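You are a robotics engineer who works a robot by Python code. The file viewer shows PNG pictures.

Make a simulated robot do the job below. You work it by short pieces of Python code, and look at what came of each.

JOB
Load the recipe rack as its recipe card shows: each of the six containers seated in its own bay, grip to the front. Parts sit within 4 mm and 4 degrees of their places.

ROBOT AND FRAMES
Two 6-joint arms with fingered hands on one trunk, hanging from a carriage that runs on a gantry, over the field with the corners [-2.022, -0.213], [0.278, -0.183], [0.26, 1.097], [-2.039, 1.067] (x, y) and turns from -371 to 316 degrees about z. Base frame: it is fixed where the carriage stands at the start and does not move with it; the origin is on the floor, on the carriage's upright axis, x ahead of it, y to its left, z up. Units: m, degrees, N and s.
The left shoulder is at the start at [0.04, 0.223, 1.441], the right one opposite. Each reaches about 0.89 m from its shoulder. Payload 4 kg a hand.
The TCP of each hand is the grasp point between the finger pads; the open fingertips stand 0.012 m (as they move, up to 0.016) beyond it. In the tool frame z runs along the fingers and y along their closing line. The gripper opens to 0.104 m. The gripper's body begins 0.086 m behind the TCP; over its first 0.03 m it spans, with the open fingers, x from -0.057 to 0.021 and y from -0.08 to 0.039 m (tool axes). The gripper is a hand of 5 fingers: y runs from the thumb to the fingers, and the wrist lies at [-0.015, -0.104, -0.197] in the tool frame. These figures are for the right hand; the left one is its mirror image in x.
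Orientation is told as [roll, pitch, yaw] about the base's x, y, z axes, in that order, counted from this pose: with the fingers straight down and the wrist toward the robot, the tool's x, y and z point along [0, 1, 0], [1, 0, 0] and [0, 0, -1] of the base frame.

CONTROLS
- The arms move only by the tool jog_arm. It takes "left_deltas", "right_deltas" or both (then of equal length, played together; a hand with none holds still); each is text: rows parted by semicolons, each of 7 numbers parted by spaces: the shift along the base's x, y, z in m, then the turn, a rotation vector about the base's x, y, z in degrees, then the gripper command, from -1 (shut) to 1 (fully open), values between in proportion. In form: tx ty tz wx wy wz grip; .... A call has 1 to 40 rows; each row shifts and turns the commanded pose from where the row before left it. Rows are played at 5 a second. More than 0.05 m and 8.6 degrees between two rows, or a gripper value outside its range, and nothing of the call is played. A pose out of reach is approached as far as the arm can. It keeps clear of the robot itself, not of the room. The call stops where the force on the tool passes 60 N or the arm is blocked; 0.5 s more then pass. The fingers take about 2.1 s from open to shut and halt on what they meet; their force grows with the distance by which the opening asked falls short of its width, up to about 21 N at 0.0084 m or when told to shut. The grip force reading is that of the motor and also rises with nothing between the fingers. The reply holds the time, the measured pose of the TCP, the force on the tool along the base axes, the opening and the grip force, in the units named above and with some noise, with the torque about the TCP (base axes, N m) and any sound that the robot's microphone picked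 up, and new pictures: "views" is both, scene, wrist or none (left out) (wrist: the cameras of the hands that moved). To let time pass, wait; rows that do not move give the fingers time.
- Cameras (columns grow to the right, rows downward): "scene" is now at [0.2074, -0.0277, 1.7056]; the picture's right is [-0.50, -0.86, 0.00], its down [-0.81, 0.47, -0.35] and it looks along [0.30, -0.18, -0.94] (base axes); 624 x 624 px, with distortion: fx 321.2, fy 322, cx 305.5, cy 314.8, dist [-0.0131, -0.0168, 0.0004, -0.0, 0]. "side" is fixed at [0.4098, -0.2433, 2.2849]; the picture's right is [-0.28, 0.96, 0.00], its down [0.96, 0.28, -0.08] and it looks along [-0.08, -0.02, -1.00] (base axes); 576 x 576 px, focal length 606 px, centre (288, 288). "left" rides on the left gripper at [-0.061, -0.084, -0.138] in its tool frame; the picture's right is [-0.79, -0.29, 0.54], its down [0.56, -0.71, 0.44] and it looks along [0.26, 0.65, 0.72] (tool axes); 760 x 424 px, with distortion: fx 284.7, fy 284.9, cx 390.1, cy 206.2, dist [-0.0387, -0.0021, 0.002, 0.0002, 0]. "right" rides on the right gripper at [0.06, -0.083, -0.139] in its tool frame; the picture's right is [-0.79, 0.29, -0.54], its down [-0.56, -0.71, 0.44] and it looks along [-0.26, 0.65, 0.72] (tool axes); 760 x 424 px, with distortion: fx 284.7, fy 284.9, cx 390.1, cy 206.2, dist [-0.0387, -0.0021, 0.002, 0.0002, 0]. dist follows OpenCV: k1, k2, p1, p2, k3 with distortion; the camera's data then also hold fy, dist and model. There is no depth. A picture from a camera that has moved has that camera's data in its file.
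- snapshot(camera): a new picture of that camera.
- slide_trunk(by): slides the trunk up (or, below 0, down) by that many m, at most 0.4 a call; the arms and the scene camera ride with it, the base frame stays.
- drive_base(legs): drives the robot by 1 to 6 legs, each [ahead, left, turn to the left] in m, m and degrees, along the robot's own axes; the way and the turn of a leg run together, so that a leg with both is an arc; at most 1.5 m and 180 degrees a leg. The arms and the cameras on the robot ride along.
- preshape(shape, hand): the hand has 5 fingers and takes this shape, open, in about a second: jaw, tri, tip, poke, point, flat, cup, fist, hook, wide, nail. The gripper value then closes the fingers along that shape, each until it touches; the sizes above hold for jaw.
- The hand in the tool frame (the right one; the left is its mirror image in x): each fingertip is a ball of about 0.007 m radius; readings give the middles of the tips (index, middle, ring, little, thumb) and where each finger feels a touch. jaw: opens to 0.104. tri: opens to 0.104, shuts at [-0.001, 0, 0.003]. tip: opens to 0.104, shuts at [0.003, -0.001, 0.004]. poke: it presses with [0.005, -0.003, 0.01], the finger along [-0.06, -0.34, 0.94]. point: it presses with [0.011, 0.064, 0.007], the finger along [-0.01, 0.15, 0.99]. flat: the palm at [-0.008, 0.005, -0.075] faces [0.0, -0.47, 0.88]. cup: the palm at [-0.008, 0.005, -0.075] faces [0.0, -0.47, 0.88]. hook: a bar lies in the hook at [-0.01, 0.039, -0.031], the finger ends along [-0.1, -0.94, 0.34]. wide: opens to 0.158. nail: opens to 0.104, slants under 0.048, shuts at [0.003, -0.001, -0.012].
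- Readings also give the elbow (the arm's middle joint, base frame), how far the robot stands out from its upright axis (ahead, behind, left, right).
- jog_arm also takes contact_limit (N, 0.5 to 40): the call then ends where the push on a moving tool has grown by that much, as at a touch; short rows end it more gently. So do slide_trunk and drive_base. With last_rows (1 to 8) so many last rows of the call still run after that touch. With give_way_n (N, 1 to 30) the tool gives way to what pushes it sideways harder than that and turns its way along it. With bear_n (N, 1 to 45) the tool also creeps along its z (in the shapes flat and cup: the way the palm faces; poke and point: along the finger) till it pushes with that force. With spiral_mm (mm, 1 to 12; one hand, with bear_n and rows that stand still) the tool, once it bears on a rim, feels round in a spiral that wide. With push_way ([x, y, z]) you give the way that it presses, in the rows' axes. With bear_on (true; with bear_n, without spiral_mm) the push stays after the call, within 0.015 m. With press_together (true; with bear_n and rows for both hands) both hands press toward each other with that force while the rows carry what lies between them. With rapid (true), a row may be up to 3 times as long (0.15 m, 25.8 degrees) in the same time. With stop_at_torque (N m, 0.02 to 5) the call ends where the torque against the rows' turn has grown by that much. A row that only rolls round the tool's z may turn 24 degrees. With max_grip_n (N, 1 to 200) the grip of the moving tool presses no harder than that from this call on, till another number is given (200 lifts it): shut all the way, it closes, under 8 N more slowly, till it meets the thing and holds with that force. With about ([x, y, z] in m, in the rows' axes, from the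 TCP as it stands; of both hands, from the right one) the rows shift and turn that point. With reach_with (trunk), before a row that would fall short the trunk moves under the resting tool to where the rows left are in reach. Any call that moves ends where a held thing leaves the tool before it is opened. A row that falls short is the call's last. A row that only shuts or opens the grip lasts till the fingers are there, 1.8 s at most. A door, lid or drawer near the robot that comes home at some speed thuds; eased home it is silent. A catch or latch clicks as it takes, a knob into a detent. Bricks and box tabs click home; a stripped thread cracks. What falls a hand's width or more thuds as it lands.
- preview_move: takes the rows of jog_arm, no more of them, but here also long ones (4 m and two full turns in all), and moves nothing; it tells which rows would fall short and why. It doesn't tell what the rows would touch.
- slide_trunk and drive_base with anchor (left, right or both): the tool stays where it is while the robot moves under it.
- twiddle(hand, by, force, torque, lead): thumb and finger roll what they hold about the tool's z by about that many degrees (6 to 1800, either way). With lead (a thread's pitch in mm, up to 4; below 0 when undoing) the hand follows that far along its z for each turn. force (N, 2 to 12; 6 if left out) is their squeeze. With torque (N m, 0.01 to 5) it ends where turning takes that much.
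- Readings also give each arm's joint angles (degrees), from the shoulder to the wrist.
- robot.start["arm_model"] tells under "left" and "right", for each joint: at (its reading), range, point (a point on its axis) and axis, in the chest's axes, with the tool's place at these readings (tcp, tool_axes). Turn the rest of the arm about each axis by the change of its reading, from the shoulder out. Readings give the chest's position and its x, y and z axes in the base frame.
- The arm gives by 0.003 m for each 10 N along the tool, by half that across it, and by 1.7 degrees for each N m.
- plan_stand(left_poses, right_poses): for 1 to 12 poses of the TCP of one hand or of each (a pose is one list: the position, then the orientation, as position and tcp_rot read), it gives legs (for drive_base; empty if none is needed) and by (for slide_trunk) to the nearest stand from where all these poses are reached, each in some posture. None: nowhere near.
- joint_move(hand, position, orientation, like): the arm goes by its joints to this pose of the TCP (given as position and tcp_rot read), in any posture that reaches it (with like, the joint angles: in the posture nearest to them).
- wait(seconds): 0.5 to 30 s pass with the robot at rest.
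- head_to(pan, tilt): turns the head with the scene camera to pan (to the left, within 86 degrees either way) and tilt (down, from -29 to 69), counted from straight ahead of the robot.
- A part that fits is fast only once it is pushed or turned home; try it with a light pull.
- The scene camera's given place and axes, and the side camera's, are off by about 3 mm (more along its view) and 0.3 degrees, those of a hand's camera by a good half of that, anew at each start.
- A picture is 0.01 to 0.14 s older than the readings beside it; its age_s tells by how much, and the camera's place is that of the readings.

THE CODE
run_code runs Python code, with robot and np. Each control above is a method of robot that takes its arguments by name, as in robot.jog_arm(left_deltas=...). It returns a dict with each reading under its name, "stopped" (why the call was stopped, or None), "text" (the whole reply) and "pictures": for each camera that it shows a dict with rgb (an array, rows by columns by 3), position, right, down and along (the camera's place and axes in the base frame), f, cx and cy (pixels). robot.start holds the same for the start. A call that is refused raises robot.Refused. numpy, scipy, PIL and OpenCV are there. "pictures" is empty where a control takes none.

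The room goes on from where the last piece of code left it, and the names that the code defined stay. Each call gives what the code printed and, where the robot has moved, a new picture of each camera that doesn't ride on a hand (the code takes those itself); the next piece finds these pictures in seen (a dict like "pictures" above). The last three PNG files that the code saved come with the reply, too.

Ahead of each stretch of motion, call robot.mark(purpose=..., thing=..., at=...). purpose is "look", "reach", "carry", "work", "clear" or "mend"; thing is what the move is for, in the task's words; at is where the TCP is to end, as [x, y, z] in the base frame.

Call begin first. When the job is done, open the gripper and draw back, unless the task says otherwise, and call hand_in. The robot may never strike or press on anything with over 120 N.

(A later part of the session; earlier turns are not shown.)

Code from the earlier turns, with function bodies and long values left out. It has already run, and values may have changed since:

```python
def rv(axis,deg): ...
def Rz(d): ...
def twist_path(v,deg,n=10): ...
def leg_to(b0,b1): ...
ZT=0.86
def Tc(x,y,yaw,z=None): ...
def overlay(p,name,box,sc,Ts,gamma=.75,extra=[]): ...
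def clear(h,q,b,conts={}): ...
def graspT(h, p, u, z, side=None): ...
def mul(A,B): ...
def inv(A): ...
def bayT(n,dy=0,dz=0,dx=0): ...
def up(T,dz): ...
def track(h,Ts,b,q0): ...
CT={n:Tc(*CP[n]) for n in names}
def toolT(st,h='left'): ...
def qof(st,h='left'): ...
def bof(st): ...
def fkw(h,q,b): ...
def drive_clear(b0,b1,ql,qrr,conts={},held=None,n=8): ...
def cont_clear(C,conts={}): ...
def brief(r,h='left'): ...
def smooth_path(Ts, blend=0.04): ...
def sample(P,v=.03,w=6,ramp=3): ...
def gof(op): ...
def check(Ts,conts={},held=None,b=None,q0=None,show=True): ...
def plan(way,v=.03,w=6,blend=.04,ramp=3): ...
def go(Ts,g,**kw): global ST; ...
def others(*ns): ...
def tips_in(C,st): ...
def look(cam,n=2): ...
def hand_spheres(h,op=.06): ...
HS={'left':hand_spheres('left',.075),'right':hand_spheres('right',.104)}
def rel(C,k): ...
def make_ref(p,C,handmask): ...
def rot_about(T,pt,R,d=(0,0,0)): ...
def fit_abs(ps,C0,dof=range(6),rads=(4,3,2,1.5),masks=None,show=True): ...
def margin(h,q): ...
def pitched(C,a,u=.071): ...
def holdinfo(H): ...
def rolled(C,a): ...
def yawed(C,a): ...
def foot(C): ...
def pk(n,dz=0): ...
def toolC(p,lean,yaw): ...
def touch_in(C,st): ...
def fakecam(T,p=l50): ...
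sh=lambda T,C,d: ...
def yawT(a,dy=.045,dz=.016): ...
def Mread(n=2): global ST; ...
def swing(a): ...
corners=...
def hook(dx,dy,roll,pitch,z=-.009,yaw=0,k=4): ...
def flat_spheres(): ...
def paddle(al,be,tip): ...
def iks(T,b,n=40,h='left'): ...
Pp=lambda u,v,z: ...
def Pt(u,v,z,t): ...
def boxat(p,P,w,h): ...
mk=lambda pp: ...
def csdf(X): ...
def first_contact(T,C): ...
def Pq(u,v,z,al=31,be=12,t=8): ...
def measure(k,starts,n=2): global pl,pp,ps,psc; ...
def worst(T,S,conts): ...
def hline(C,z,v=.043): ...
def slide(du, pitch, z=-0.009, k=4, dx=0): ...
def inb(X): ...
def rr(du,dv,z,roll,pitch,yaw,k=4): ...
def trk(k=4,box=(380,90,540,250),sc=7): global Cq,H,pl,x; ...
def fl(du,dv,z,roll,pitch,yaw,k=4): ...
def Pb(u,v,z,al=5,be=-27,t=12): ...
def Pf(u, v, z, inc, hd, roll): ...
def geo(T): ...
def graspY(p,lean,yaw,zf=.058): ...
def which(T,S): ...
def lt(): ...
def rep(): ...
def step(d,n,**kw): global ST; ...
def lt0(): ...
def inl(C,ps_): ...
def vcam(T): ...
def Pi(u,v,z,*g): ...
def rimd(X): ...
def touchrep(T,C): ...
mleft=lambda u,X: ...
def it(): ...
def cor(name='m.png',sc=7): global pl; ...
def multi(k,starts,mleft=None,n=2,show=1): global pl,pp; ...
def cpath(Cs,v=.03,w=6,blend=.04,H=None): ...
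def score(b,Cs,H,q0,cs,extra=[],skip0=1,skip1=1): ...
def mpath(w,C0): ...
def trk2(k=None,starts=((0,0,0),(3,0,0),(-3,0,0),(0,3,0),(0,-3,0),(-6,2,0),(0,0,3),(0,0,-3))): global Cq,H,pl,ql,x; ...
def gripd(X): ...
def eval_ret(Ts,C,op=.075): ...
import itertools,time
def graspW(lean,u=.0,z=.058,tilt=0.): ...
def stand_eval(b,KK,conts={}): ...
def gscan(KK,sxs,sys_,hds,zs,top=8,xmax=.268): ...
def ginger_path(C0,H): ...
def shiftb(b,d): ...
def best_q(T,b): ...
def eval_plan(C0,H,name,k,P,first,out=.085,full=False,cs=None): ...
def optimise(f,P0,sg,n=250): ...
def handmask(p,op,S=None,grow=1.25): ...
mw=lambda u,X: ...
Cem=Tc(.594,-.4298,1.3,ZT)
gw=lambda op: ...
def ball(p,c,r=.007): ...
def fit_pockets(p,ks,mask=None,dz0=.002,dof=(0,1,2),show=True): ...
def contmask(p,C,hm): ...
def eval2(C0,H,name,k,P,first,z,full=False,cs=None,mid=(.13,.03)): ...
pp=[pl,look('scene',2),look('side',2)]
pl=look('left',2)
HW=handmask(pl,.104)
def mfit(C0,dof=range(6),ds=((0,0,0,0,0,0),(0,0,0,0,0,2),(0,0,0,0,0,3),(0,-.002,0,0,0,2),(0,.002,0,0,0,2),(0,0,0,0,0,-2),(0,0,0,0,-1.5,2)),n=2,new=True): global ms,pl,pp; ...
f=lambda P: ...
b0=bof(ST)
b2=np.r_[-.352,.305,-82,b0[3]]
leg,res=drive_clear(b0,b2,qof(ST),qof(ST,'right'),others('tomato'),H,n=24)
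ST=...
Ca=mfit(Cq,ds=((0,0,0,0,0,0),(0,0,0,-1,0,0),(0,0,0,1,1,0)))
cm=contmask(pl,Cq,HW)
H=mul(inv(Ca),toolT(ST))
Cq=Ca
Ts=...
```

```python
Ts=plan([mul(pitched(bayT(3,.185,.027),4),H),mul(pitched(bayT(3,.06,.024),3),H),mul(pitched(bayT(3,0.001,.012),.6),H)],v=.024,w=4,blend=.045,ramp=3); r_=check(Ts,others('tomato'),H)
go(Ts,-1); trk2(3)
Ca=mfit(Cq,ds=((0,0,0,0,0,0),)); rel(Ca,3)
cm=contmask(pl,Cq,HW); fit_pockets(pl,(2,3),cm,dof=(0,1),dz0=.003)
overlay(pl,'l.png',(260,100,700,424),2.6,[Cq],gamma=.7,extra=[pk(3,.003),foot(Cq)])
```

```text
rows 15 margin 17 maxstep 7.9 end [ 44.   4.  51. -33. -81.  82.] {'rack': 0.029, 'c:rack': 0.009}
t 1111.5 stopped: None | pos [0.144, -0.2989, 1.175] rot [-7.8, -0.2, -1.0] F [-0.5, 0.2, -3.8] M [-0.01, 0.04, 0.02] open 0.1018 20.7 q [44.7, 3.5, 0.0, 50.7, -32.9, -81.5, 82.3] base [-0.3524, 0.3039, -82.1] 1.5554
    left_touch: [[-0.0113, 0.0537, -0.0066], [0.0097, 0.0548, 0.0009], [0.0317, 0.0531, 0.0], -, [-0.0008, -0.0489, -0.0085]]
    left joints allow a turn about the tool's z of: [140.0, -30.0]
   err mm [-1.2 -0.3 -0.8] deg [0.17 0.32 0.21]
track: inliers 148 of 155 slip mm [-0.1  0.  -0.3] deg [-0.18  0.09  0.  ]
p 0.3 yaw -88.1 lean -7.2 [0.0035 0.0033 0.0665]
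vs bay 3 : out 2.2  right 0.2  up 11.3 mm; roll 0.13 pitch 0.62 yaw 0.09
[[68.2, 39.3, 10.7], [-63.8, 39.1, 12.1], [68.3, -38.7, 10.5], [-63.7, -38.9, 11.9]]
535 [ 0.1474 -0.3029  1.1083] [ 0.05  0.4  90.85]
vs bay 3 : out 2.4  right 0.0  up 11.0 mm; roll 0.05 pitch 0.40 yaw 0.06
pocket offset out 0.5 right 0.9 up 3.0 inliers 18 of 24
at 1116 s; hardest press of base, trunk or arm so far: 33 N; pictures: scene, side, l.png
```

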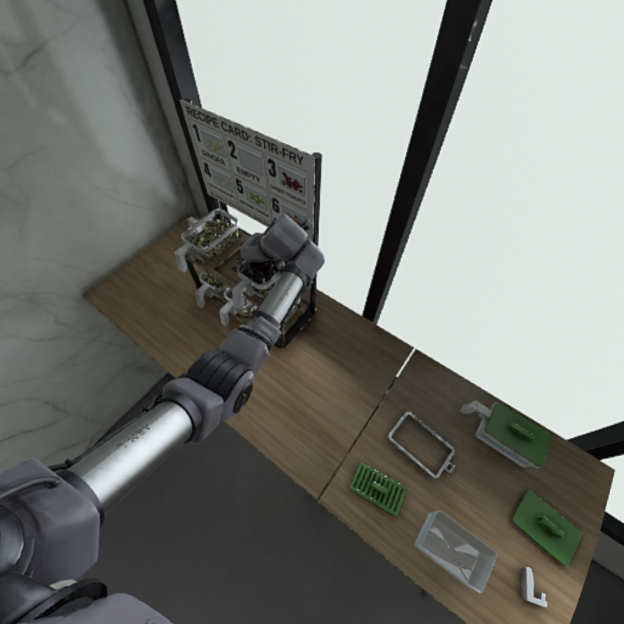

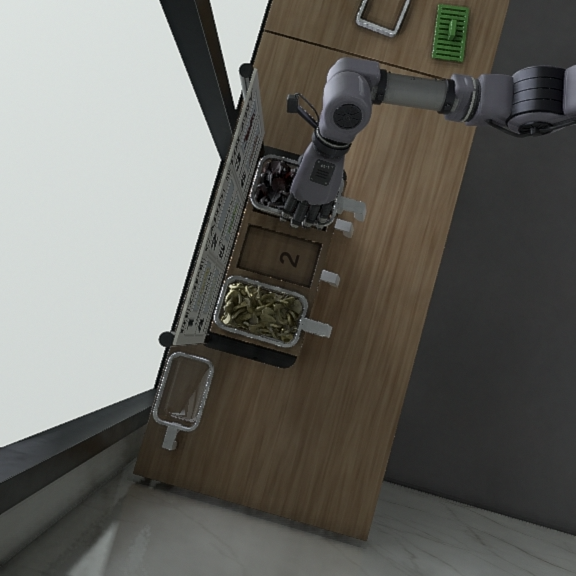

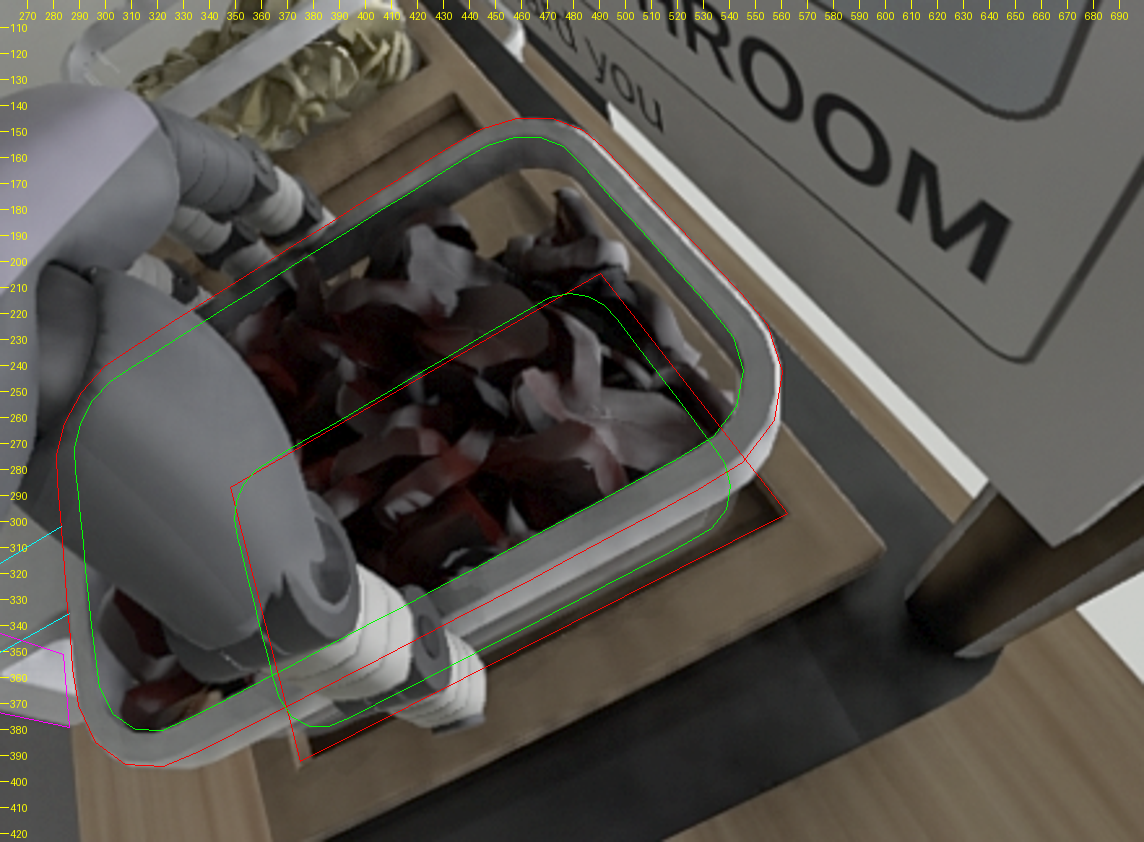

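```python
Ts=plan([mul(bayT(3,0.0003,.006,-.0005),H),mul(bayT(3,0.0003,-.009,-.0005),H)],v=.003,w=1,blend=.002,ramp=1); print(len(Ts))
go(Ts,-1,contact_limit=5.5); trk2(3)
overlay(pl,'l.png',(260,100,700,424),2.6,[Cq],gamma=.7,extra=[pk(3,.003)])
```

```text
8
t 1122.3 stopped: None | pos [0.143, -0.3014, 1.1557] rot [-7.4, -0.6, -0.9] F [0.9, -0.2, -2.7] M [0.0, 0.03, -0.01] open 0.1018 20.9 q [45.2, 3.1, 0.0, 46.0, -33.9, -78.3, 84.6] base [-0.3524, 0.3039, -82.1] 1.5555
    left_touch: [[-0.0109, 0.054, -0.0052], [0.0102, 0.0539, 0.0021], [0.0306, 0.0529, 0.0007], -, [-0.0012, -0.0494, -0.0082]]
    left joints allow a turn about the tool's z of: [140.0, -20.0]
   err mm [-0.6  0.1  1. ] deg [-0.23 -0.29  0.19]
track: inliers 148 of 155 slip mm [-0.   0.  -0.5] deg [-0.05 -0.23 -0.08]
p 0.6 yaw -88.3 lean -7.6 [0.0015 0.0036 0.0671]
vs bay 3 : out 2.7  right 0.8  up -8.6 mm; roll -0.02 pitch -0.18 yaw -0.02
[[68.7, 39.8, -8.4], [-63.3, 39.8, -8.8], [68.7, -38.2, -8.4], [-63.3, -38.2, -8.8]]
at 1123 s; hardest press of base, trunk or arm so far: 33 N; pictures: scene, side, l.png
```

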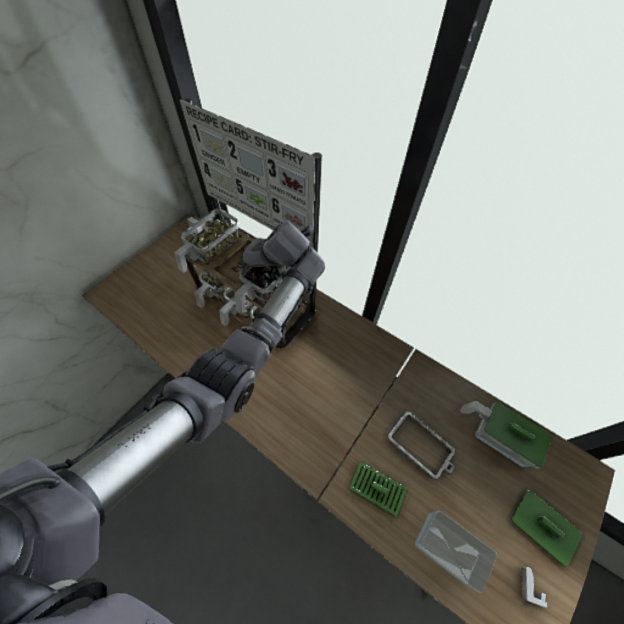

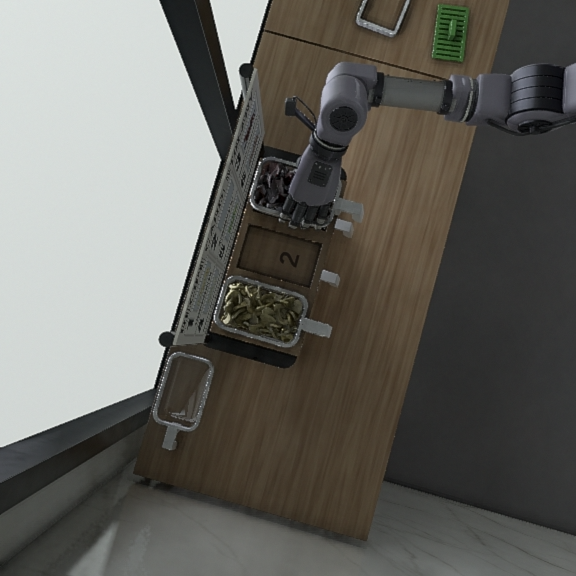

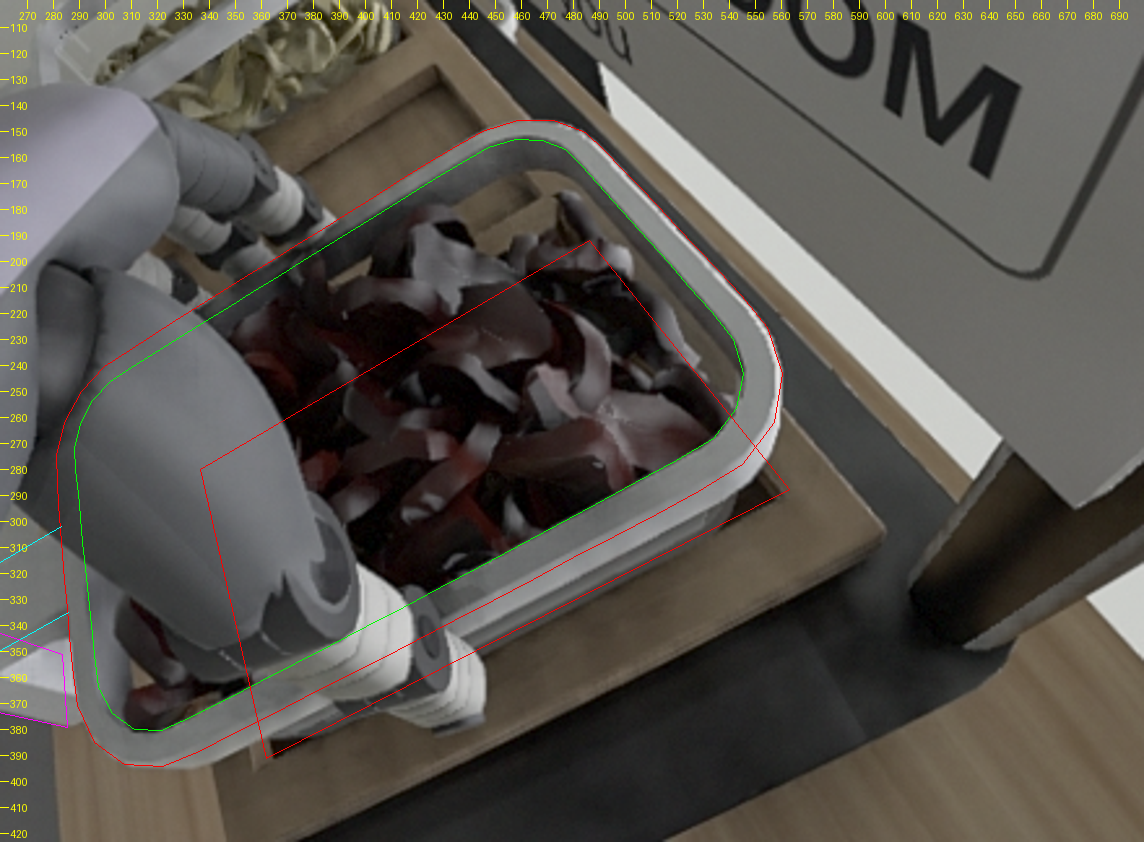

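```python
T=toolT(ST); T1=up(T,-.0012)
robot.mark(purpose='clear',thing='dried tomato container',at=(T[1]+[0,.04,.055]).round(3).tolist())
go([T1,T1,T1,T1,T1],[-1,gw(.13),gw(.13),gw(.13),gw(.13)])
HW=handmask(look('left',1),.13)
Ca=mfit(Cq,ds=((0,0,0,0,0,0),)); rel(Ca,3); print(corners(Ca,3)); print(tips_in(Ca,ST))
overlay(pl,'l.png',(260,100,700,424),2.6,[Ca],gamma=.7,extra=[pk(3,.003)])
```

```text
t 1126.1 stopped: None | pos [0.1439, -0.3011, 1.154] rot [-7.5, -0.6, -0.9] F [0.5, -0.6, -0.4] M [-0.02, -0.01, 0.0] open 0.1297 0.0 q [45.1, 3.1, 0.0, 45.8, -34.0, -78.0, 84.8] base [-0.3524, 0.3039, -82.1] 1.5555
    left_mean force: [-0.07, 0.02, 0.19]
    right_mean force: [-0.12, -0.03, 0.08]
    left joints allow a turn about the tool's z of: [140.0, -20.0]
   err mm [ 0.9  0.3 -0.5] deg [-0.1  0.  -0. ]
481 [ 0.1494 -0.3043  1.0883] [-0.94 -0.86 91.11]
vs bay 3 : out 1.0  right -2.0  up -9.0 mm; roll -0.94 pitch -0.86 yaw 0.32
[[66.8, 37.4, -8.6], [-65.2, 36.6, -10.6], [67.2, -40.6, -7.3], [-64.8, -41.4, -9.3]]
[[ -9.7 -66.9  72. ]
 [ 12.  -68.6  68.2]
 [ 34.3 -68.3  67.6]
 [ 62.1 -63.9  84.2]
 [  7.2  77.   70.9]]
at 1130 s; hardest press of base, trunk or arm so far: 33 N; pictures: scene, side, l.png
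```

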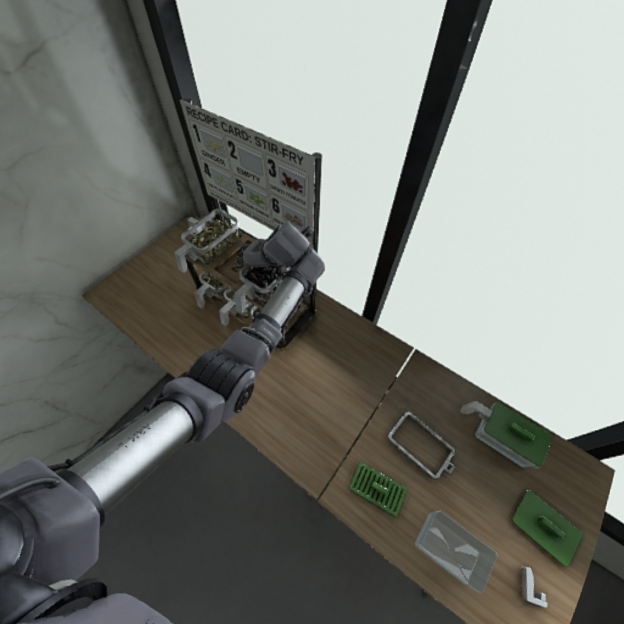

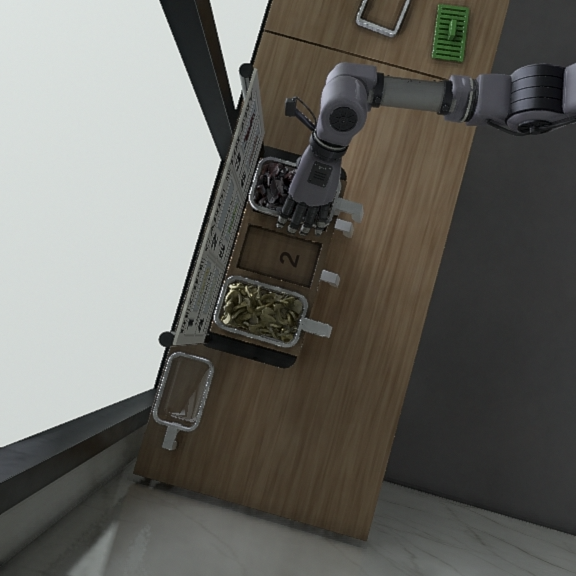

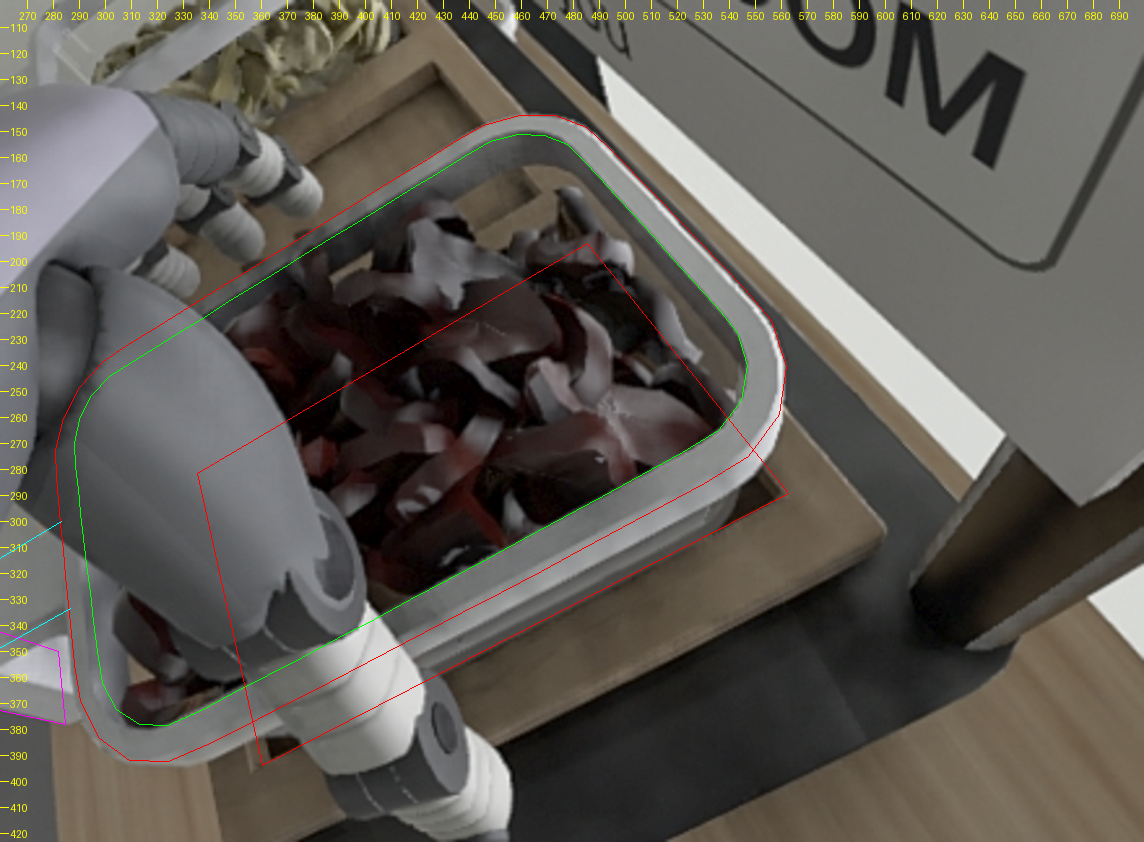

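```python
CT['tomato']=bayT(3,0,-.007); b0=bof(ST)
GE=graspT('left',5,.100,.066); HS['left']=hand_spheres('left',.03); t0=time.time()
firstE=Tc(Cem[1][0]-.003,Cem[1][1]+.012,1.3,ZT+.04)
f=lambda P:eval2(Cem,GE,'empty',2,P,firstE,b0[3],mid=(.16,.028))
best=None
for P0 in ([.255,.1,-85,.6,-.38,15,.98,.63,-.38,60,1.05,-.25,.4,-70],[.255,.1,-90,.6,-.38,15,.98,.64,-.36,70,1.05,-.2,.4,-80],[.255,.1,-85,.6,-.38,15,.95,.62,-.36,45,1.0,-.25,.42,-70],[.255,.1,-85,.6,-.38,10,.93,.61,-.37,25,.99,-.15,.5,-80]):
    s=f(P0); print(s)
    if best is None or s>best[0]: best=(s,P0)
print(time.time()-t0)
```

```text
-80
-9.063698055467288
-80
-80
0.5176289081573486
at 1130 s; hardest press of base, trunk or arm so far: 33 N; pictures: none, as the robot has not moved
```

```python
t0=time.time(); sg=[.01,.025,4,.015,.02,8,.02,.02,.025,8,.025,.035,.035,4]
PE,s=optimise(f,best[1],sg,380)
o=eval2(Cem,GE,'empty',2,PE,firstE,b0[3],full=True,mid=(.16,.028)); print(PE.round(3),o[0],o[1],{k:round(v,3) for k,v in o[2].items() if v<.08},o[8][0][1]); print(o[3][::2].round()); print(o[4].round()); print(time.time()-t0)
```

```text
[  0.249   0.047 -78.281   0.585  -0.361  10.388   0.932   0.64   -0.361  64.874   0.975  -0.217   0.408 -79.182] 13.287270864181776 17.445680081964028 {'wall': 0.051, 'ginger': 0.075, 'c:rack': 0.03, 'c:window': 0.077, 'c:sprouts': 0.069, 'i:rack': 0.055, 'i:mush': 0.079, 'i:tomato': 0.022, 'd:rack': 0.002, 'd:sprouts': 0.004, 'd:onion': 0.004, 'd:mush': 0.06, 'd:tomato': 0.069, 'd:ginger': 0.042, 'wall0': 0.03} [ 0.167  -0.0055  0.9749]
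[[ 19.  12.  56.  32. -43. -26.]
 [  9.  14.  78.  27. -52. -14.]
 [ -7.  13.  99.   5. -55.  20.]
 [-11.   6. 105. -17. -64.  48.]
 [-11.   4. 106. -25. -70.  60.]]
[[ -8.   3. 106. -26. -74.  61.]
 [ -2.   3. 105. -27. -81.  62.]
 [  8.   2. 101. -30. -90.  65.]
 [ 19.   2.  94. -33. -98.  69.]
 [ 30.   1.  81. -35. -96.  73.]
 [ 39.  -0.  63. -36. -90.  78.]
 [ 47.  -1.  47. -37. -84.  83.]
 [ 53.  -1.  37. -37. -80.  86.]
 [ 53.  -1.  33. -38. -77.  88.]]
68.38134145736694
at 1130 s; hardest press of base, trunk or arm so far: 33 N; pictures: none, as the robot has not moved
```

```python
qR=qof(ST,'right')
def eval3(C0,H,name,k,P,first,z,full=False,mid=(.18,.028)):
    b=np.r_[P[:3],z]; cs=others(name)
    Cm=Tc(P[3],P[4],P[5],P[6]); Ce=Tc(P[7],P[8],P[9],P[10]); b2=np.r_[P[11:14],z]; bm=np.r_[P[14:16],P[2]+(P[13]-P[2])*.5,z]
    Cs=[C0,first,Cm,Ce]; Ts=cpath(Cs,.07,15,.05,H); T0=mul(C0,H)
    q0=best_q(T0,b)
    if q0 is None: return -100
    qs=track('left',[T0]+Ts,b,q0)
    if qs is None: return -90
    Cd=mul(fkw('left',qs[-1],b2),inv(H))
    Cs2=[Cd,bayT(k,*mid),bayT(k,0,.012)]; T2=cpath(Cs2,.07,15,.04,H)
    q2=track('left',T2+[mul(bayT(k,0,-.007),H)],b2,qs[-1])
    if q2 is None: return -80
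    m=min(margin('left',q) for q in np.r_[qs,q2]); res={}
    for T,q in list(zip(Ts,qs[1:]))[2:]:
        for kk,v in clear('left',q,b,cs).items(): res[kk]=min(res.get(kk,9),v)
        for kk,v in cont_clear(mul(T,inv(H)),cs).items():
            if kk!='table': res['c:'+kk]=min(res.get('c:'+kk,9),v)
    for T in T2:
        C=mul(T,inv(H))
        if (inv(bayT(k))[0]@C[1]+inv(bayT(k))[1])[0]>mid[0]+.03:
            for kk,v in cont_clear(C,cs).items(): res['i:'+kk]=min(res.get('i:'+kk,9),v+.008)
    for ba,bb_ in ((b,bm),(bm,b2)):
      leg=leg_to(ba[:3],bb_[:3])
      for x_,y_,a in twist_path(leg[:2],leg[2],7):
        bb=np.r_[ba[:2]+Rz(ba[2])[:2,:2]@[x_,y_],ba[2]+a,z]
        for kk,v in cont_clear(mul(fkw('left',qs[-1],bb),inv(H)),cs).items(): res['d:'+kk]=min(res.get('d:'+kk,9),v)
    res['wall0']=clear('left',qs[0],b,{})['wall']+.01; res['rw']=clear('right',qR,b,{})['window']-.03
    c=min(res.values()); L=np.abs(np.diff(np.r_[qs,q2],axis=0)).max(1).sum()
    s=min(m,25)+min(c,.035)*1000-L*.02-(np.linalg.norm(bm[:2]-b[:2])+np.linalg.norm(bm[:2]-b2[:2]))*4-abs(b2[2]-b[2])*.02-max(0,max(b[0],bm[0])-.255)*1000
    if full: return s,m,res,qs,q2,b,b2,Cs,Cs2,bm
    return s
for p in (5,):
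    GE=graspT('left',p,.100,.066); t0=time.time()
    f=lambda P:eval3(Cem,GE,'empty',2,P,firstE,b0[3])
    P0=[.245,.10,-88,.585,-.37,10,.93,.64,-.37,60,.98,-.2,.38,-80,.17,.40]; print(f(P0))
    PE,s=optimise(f,P0,[.01,.02,4,.015,.02,8,.02,.02,.025,8,.025,.035,.025,4,.03,.03],420)
    o=eval3(Cem,GE,'empty',2,PE,firstE,b0[3],full=True); print(PE.round(3),o[0],o[1],{k:round(v,3) for k,v in o[2].items() if v<.08},o[8][0][1]); print(o[3][::2].round()); print(o[4].round()); print(time.time()-t0)
```

```text
36.43718868043259
[  0.253   0.117 -87.201   0.589  -0.353   5.909   0.836   0.632  -0.384  52.907   0.998  -0.182   0.416 -79.265   0.143   0.425] 45.742412846592856 17.175502038466604 {'wall': 0.043, 'table': 0.054, 'c:rack': 0.036, 'c:window': 0.06, 'c:sprouts': 0.072, 'i:rack': 0.065, 'i:onion': 0.072, 'i:tomato': 0.063, 'd:rack': 0.037, 'd:window': 0.06, 'd:sprouts': 0.06, 'd:onion': 0.067, 'd:ginger': 0.049, 'wall0': 0.04} [ 0.2624 -0.0277  0.998 ]
[[ 25.  17.  45.  36. -38. -25.]
 [ 13.  19.  65.  31. -43. -13.]
 [ -3.  17.  84.   6. -46.  28.]
 [ -5.  16. 100. -10. -67.  54.]]
[[ -2.  13. 103. -16. -77.  59.]
 [  5.   7. 103. -24. -86.  62.]
 [ 16.  -0.  98. -35. -97.  67.]
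 [ 28.  -4.  84. -39. -98.  73.]
 [ 38.  -4.  65. -39. -92.  79.]
 [ 47.  -4.  48. -39. -86.  85.]
 [ 52.  -5.  37. -39. -82.  88.]
 [ 53.  -4.  33. -40. -79.  91.]]
90.94367098808289
at 1130 s; hardest press of base, trunk or arm so far: 33 N; pictures: none, as the robot has not moved
```

```python
bE=np.r_[.25,.117,-87.2,b0[3]]; TE=mul(Cem,GE); T=toolT(ST)
for cx,cy,yw,cz in itertools.product((.62,.66),(-.46,-.42,-.38),(50,70),(1.15,)):
    Ta=mul(Tc(cx,cy,yw,cz),GE); HS['left']=hand_spheres('left',.104)
    Td=sample(smooth_path([Ta,mul(Tc(.595,-.42,8,ZT+.12),GE),up(TE,.045)],.06),.05,10,1)
    qs=track('left',[TE,up(TE,.045)]+Td[::-1]+[Ta],bE,np.array([25,17,45,36,-38,-25.]))
    if qs is None: print(cx,cy,yw,'x'); continue
    leg,res=drive_clear(b0,bE,qs[-1],qR,CT,n=20); Tn=fkw('left',qs[-1],b0)
    print(cx,cy,yw,round(min(margin('left',q) for q in qs)),qs[-1].round(),Tn[1].round(3),{k:v for k,v in res.items() if v<.09})
```

```text
0.62 -0.46 50 20 [ 16.  15. 108.  -8. -95.  46.] [ 0.128 -0.156  1.219] {'l:rack': 0.041, 'l:wall': 0.037, 'l:tomato': 0.046, 'l:ginger': 0.043}
0.62 -0.46 70 13 [  18.    4.  106.  -28. -102.   57.] [ 0.096 -0.141  1.219] {'l:rack': 0.014, 'l:wall': 0.07, 'l:tomato': 0.044, 'l:ginger': 0.043}
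0.62 -0.42 50 18 [ 10.  19. 116.  -5. -97.  48.] [ 0.124 -0.116  1.219] {'l:rack': 0.078, 'l:wall': 0.036, 'l:tomato': 0.047, 'l:ginger': 0.043}
0.62 -0.42 70 10 [  12.    5.  114.  -28. -105.   56.] [ 0.093 -0.101  1.219] {'l:rack': 0.049, 'l:wall': 0.07, 'l:tomato': 0.056, 'l:ginger': 0.043}
0.62 -0.38 50 16 [  2.  24. 124.  -2. -99.  53.] [ 0.121 -0.076  1.219] {'l:wall': 0.035, 'l:tomato': 0.065, 'l:ginger': 0.043}
0.62 -0.38 70 8 [   6.    7.  122.  -26. -107.   57.] [ 0.089 -0.061  1.219] {'l:rack': 0.086, 'l:wall': 0.069, 'l:tomato': 0.081, 'l:ginger': 0.044}
0.66 -0.46 50 23 [ 16.  23. 106.  -1. -92.  48.] [ 0.168 -0.152  1.219] {'l:rack': 0.057, 'l:wall': -0.003, 'l:tomato': 0.054, 'l:ginger': 0.043}
0.66 -0.46 70 13 [  18.   12.  105.  -20. -102.   59.] [ 0.136 -0.137  1.219] {'l:rack': 0.03, 'l:wall': 0.03, 'l:tomato': 0.046, 'l:ginger': 0.043}
0.66 -0.42 50 21 [  8.  29. 114.   4. -94.  53.] [ 0.164 -0.112  1.219] {'l:wall': -0.004, 'l:tomato': 0.066, 'l:ginger': 0.043}
0.66 -0.42 70 10 [  12.   14.  113.  -18. -105.   61.] [ 0.133 -0.098  1.219] {'l:rack': 0.065, 'l:wall': 0.03, 'l:tomato': 0.067, 'l:ginger': 0.043}
0.66 -0.38 50 22 [ -2.  37. 122.   9. -93.  61.] [ 0.161 -0.072  1.219] {'l:wall': -0.005, 'l:tomato': 0.081, 'l:ginger': 0.043}
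0.66 -0.38 70 8 [   5.   18.  121.  -15. -107.   63.] [ 0.129 -0.058  1.219] {'l:wall': 0.029, 'l:ginger': 0.044}
at 1130 s; hardest press of base, trunk or arm so far: 33 N; pictures: none, as the robot has not moved
```

```python
Ta=mul(Tc(.59,-.425,46,1.15),GE); HS['left']=hand_spheres('left',.104)
Td=sample(smooth_path([Ta,mul(Tc(.595,-.42,8,ZT+.12),GE),up(TE,.045)],.06),.04,8,3)
qs=track('left',[TE,up(TE,.045)]+Td[::-1]+[Ta],bE,np.array([25,17,45,36,-38,-25.])); print(qs[-1].round(),min(margin('left',q) for q in qs))
check(Td,others('empty'),None,bE,qs[-1])
leg,res=drive_clear(b0,bE,qs[-1],qR,CT,n=20); Tn=fkw('left',qs[-1],b0); print(leg,Tn[1],{k:v for k,v in res.items() if v<.12})
HS['left']=hand_spheres('left',.13)
Ts=plan([(T[0],T[1]+[0,.008,.055]),Tn],v=.028,w=6,blend=.035,ramp=3); r_=check(Ts,others('tomato'))
print([worst(T_,HS['left'],CT).get('tomato') for T_ in Ts])
```

```text
[ 11.  14. 116.  -8. -97.  43.] 18.206574719006085
rows 10 margin 20 maxstep 11.1 end [ 20.  19.  60.  32. -46. -16.] {'wall': 0.03, 'window': 0.028}
[0.24204413128967647, 0.5794540915244064, -5.1000000000000085] [ 0.1005 -0.1277  1.219 ] {'l:rack': 0.064, 'l:wall': 0.061, 'l:window': 0.118, 'l:tomato': 0.044, 'l:ginger': 0.043, 'r:window': 0.111}
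rows 12 margin 18 maxstep 10.4 end [ 11.  14. 116.  -8. -97.  43.] {'rack': 0.026}
[0.008, 0.01, 0.02, 0.035, 0.036, 0.037, 0.038, 0.042, 0.044, 0.044, 0.043, 0.043]
at 1130 s; hardest press of base, trunk or arm so far: 33 N; pictures: none, as the robot has not moved
```

```python
r=go(Ts,gw(.13))
Ca=mfit(CT['tomato'],ds=((0,0,0,0,0,0),)); rel(Ca,3)
overlay(pl,'l.png',(0,0,760,424),1.6,[CT['tomato'],CT['ginger']],gamma=.7)
if r['stopped'] is None:
    robot.mark(purpose='reach',thing='empty container',at=TE[1].round(3).tolist())
    ST=robot.preshape(shape='jaw',hand='left'); brief(ST)
    HS['left']=hand_spheres('left',.104)
    leg,res=drive_clear(bof(ST),bE,qof(ST),qof(ST,'right'),CT,n=20); print(leg,{k:v for k,v in res.items() if v<.12})
    if min(v for k,v in res.items() if k!='xmax')>.035:
        ST=robot.drive_base(legs=[leg]); brief(ST)
        pl=look('left',2); overlay(pl,'l2.png',(0,0,760,424),1.6,[Cem],gamma=.7)
```

```text
t 1137.1 stopped: None | pos [0.101, -0.127, 1.2205] rot [-4.8, -0.1, -39.3] F [-0.2, 0.7, -0.2] M [-0.01, -0.02, -0.02] open 0.1297 0.0 q [11.3, 13.9, 0.0, 115.8, -7.9, -96.8, 42.2] base [-0.3524, 0.3039, -82.1] 1.5555
    left joints allow a turn about the tool's z of: [140.0, -50.0]
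   err mm [0.5 0.7 1.5] deg [ 0.09 -0.2  -0.4 ]
752 [ 0.1471 -0.3065  1.09  ] [ 0.49 -0.22 90.86]
vs bay 3 : out -1.1  right 0.3  up -7.3 mm; roll 0.49 pitch -0.22 yaw 0.07
t 1141.5 stopped: None | pos [0.1011, -0.1272, 1.2206] rot [-4.8, 0.0, -39.2] F [0.1, 0.4, -1.0] M [0.01, 0.02, -0.03] open 0.0973 0.0 q [11.4, 13.9, 0.0, 115.8, -7.9, -96.8, 42.2] base [-0.3524, 0.3039, -82.1] 1.5555
[0.24204413128967647, 0.5794540915244064, -5.1000000000000085] {'l:rack': 0.062, 'l:wall': 0.062, 'l:window': 0.116, 'l:tomato': 0.044, 'l:ginger': 0.044, 'r:window': 0.111}
t 1145.5 stopped: None | pos [0.6573, -0.3538, 1.2208] rot [-4.9, 0.1, -44.5] F [0.3, -0.3, -0.3] M [-0.04, -0.02, -0.01] open 0.097 0.0 q [11.5, 13.9, 0.0, 115.7, -7.9, -96.8, 42.2] base [0.2499, 0.1178, -87.4] 1.5561
at 1147 s; hardest press of base, trunk or arm so far: 33 N; pictures: scene, side, l.png, l2.png
```

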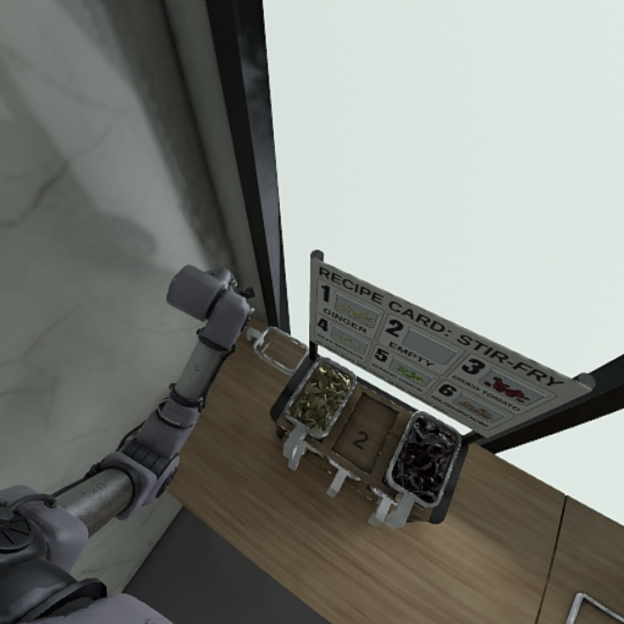

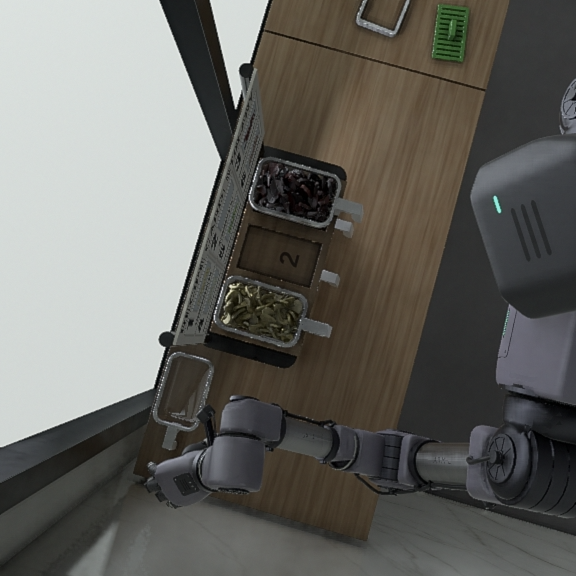

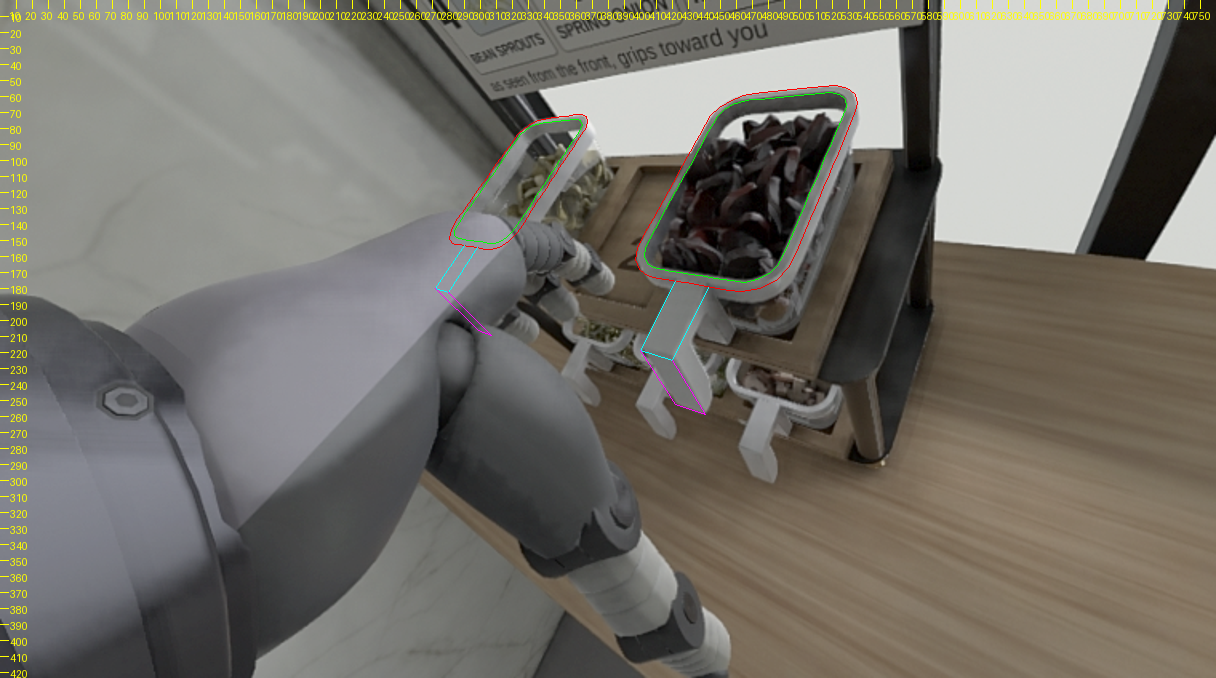

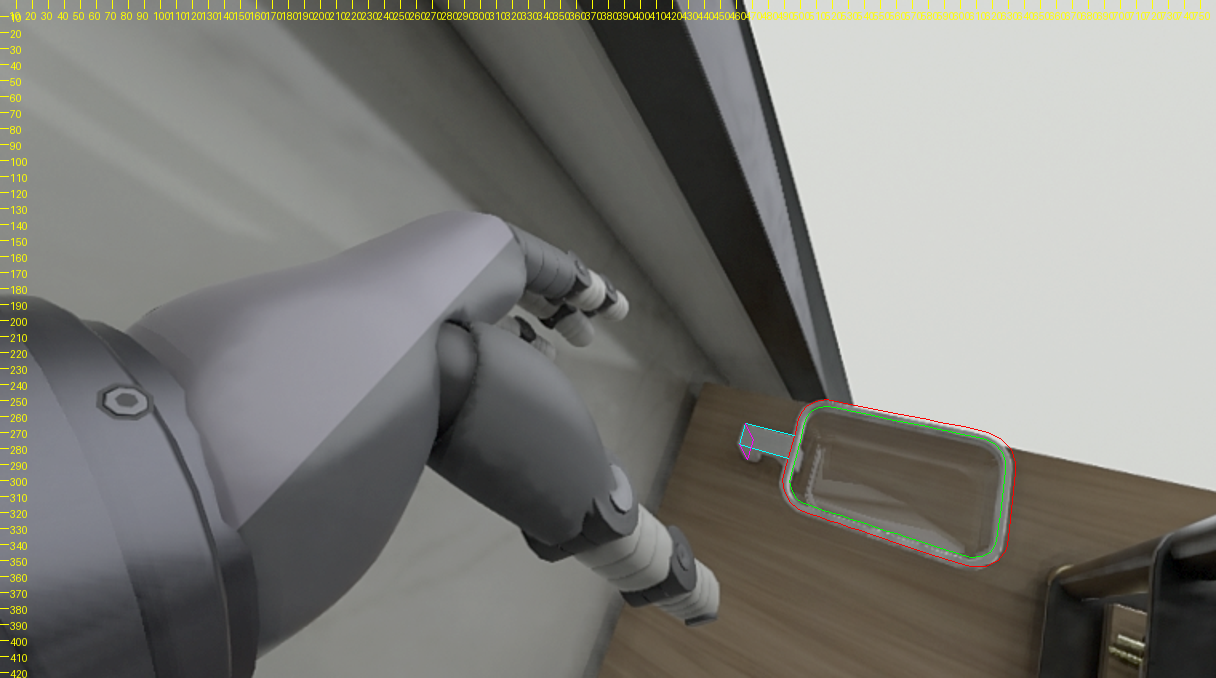

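```python
HW=handmask(pl,.097); C2=mfit(Cem,dof=[0,1,5],ds=((0,0,0,0,0,0),))
TE=mul(C2,GE); HS['left']=hand_spheres('left',.07)
Ts=plan([mul(Tc(.592,-.42,8,ZT+.12),GE),up(TE,.04)],v=.035,w=7,blend=.06,ramp=3); r_=check(Ts,others('empty'))
if r_ is not None and min(r_[1].values())>.024:
    n=len(Ts); go(Ts,np.r_[np.linspace(gof(.09),gof(.05),n-4),[gof(.05)]*4])
    pl=look('left',2); HW=handmask(pl,.05); C3=fit_abs([pl],C2,dof=[0,1,5],masks=[mw]); print(ST['left_fingertips']); print(tips_in(C3,ST))
    overlay(pl,'l.png',(300,100,760,424),2.6,[C3],gamma=.7)
```

```text
616 [ 0.5957 -0.4285  0.86  ] [0.   0.   0.74]
rows 11 margin 20 maxstep 9.9 end [ 20.  19.  58.  34. -45. -18.] {'wall': 0.028, 'window': 0.038}
t 1159.3 stopped: None | pos [0.6949, -0.4257, 0.9687] rot [-5.0, 0.1, -88.9] F [0.6, -0.5, -0.5] M [-0.01, 0.01, -0.01] open 0.0497 0.0 q [20.6, 18.9, 0.0, 57.9, 33.5, -45.5, -17.7] base [0.2502, 0.1177, -87.4] 1.5561
    left joints allow a turn about the tool's z of: [30.0, -90.0]
   err mm [-1.   1.5 -0.3] deg [0.1  0.   0.36]
abs fit inliers 196 of 260 pos [ 0.5941 -0.4292  0.86  ] rpy [0.  0.  0.7]
[[-0.0078, 0.0316, 0.0035], [0.0098, 0.0319, 0.0045], [0.0294, 0.0333, -0.0001], [0.0494, 0.0332, -0.0123], [0.0007, -0.0322, 0.0028]]
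[[ 93.  -29.4 105.8]
 [110.4 -29.6 103.3]
 [130.3 -30.9 106.2]
 [151.3 -30.6 116.6]
 [101.1  34.4 105.9]]
at 1159 s; hardest press of base, trunk or arm so far: 33 N; pictures: scene, side, l.png
```

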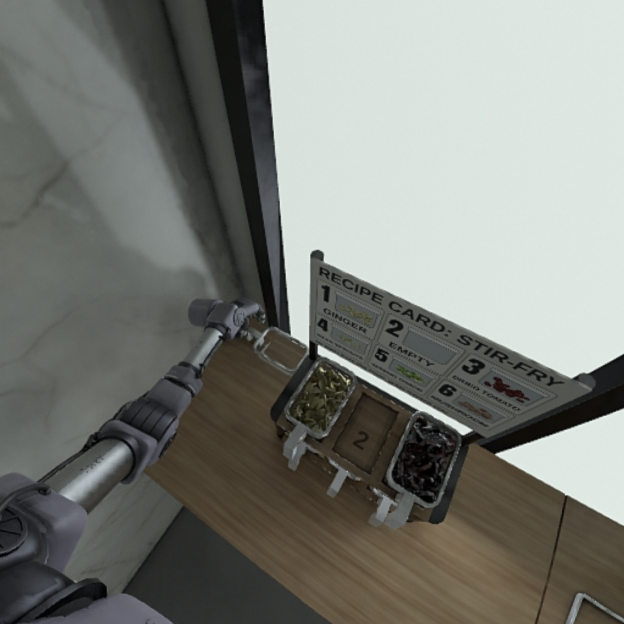

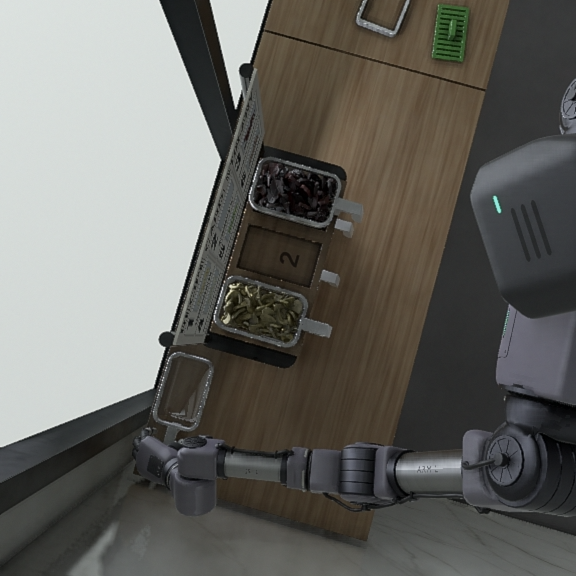

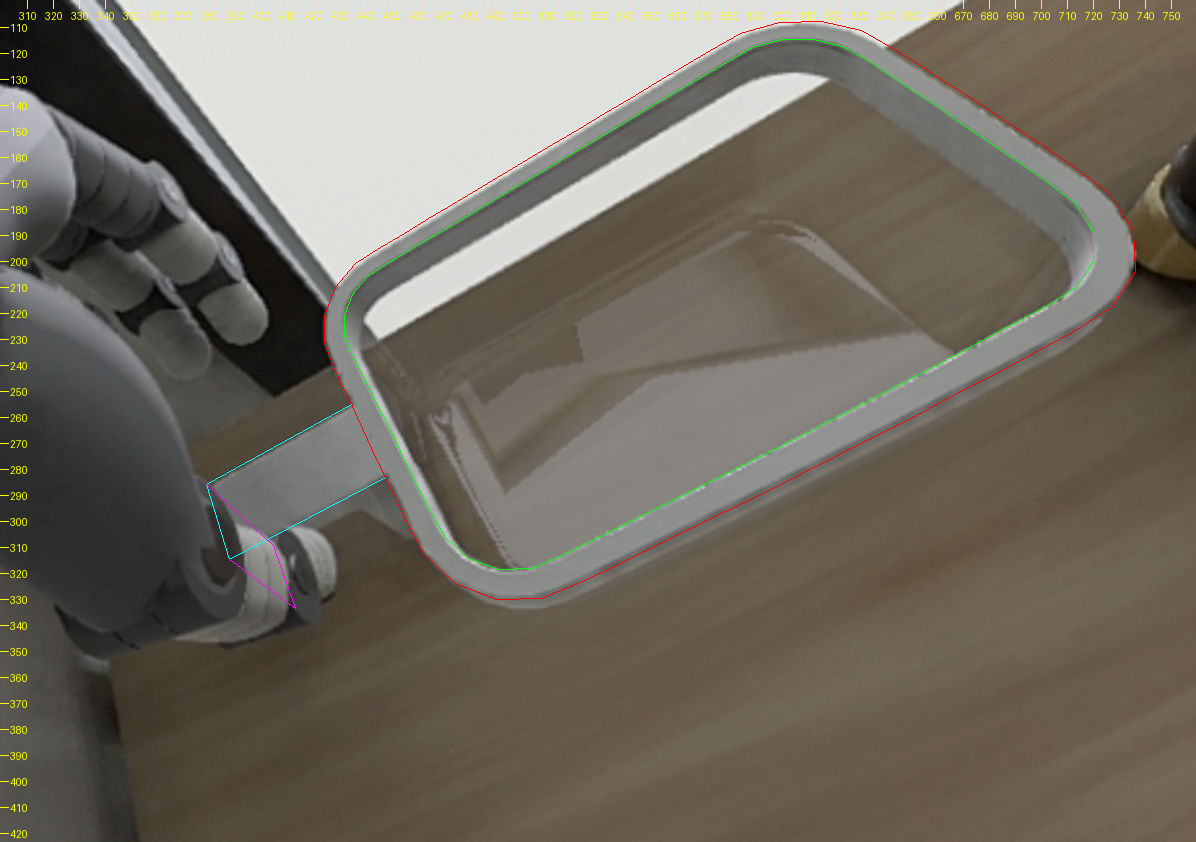

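```python
GE=graspT('left',4.5,.0988,.067); TE=mul(C3,GE)
Ts=plan([up(TE,.025),TE],v=.012,w=3,blend=.01,ramp=1)
go(Ts,gof(.05),contact_limit=4)
pl=look('left',2); C4=fit_abs([pl],C3,masks=[mw]); print(tips_in(C3,ST)); print(tips_in(C4,ST))
overlay(pl,'l.png',(320,130,520,370),4.4,[C3],gamma=.7)
```

```text
t 1161.2 stopped: None | pos [0.6923, -0.4292, 0.9303] rot [-4.4, 0.0, -89.4] F [0.7, 0.1, -0.4] M [0.02, 0.02, 0.03] open 0.0497 0.0 q [26.0, 17.1, 0.0, 43.3, 37.1, -37.6, -26.6] base [0.2502, 0.1177, -87.4] 1.5561
    left joints allow a turn about the tool's z of: [10.0, -70.0]
   err mm [-0.8 -1.3  0.3] deg [ 0.  -0.1 -0.1]
abs fit inliers 181 of 255 pos [ 0.5958 -0.4302  0.8594] rpy [-0.11  0.09  0.61]
[[ 90.1 -32.8  67.4]
 [107.5 -33.2  65.1]
 [127.4 -34.6  68.1]
 [148.3 -34.5  78.8]
 [ 98.7  31.   67.5]]
[[ 88.3 -31.8  68.1]
 [105.8 -32.1  65.8]
 [125.7 -33.5  68.9]
 [146.5 -33.4  79.6]
 [ 96.8  32.   68.3]]
at 1161 s; hardest press of base, trunk or arm so far: 33 N; pictures: scene, side, l.png
```

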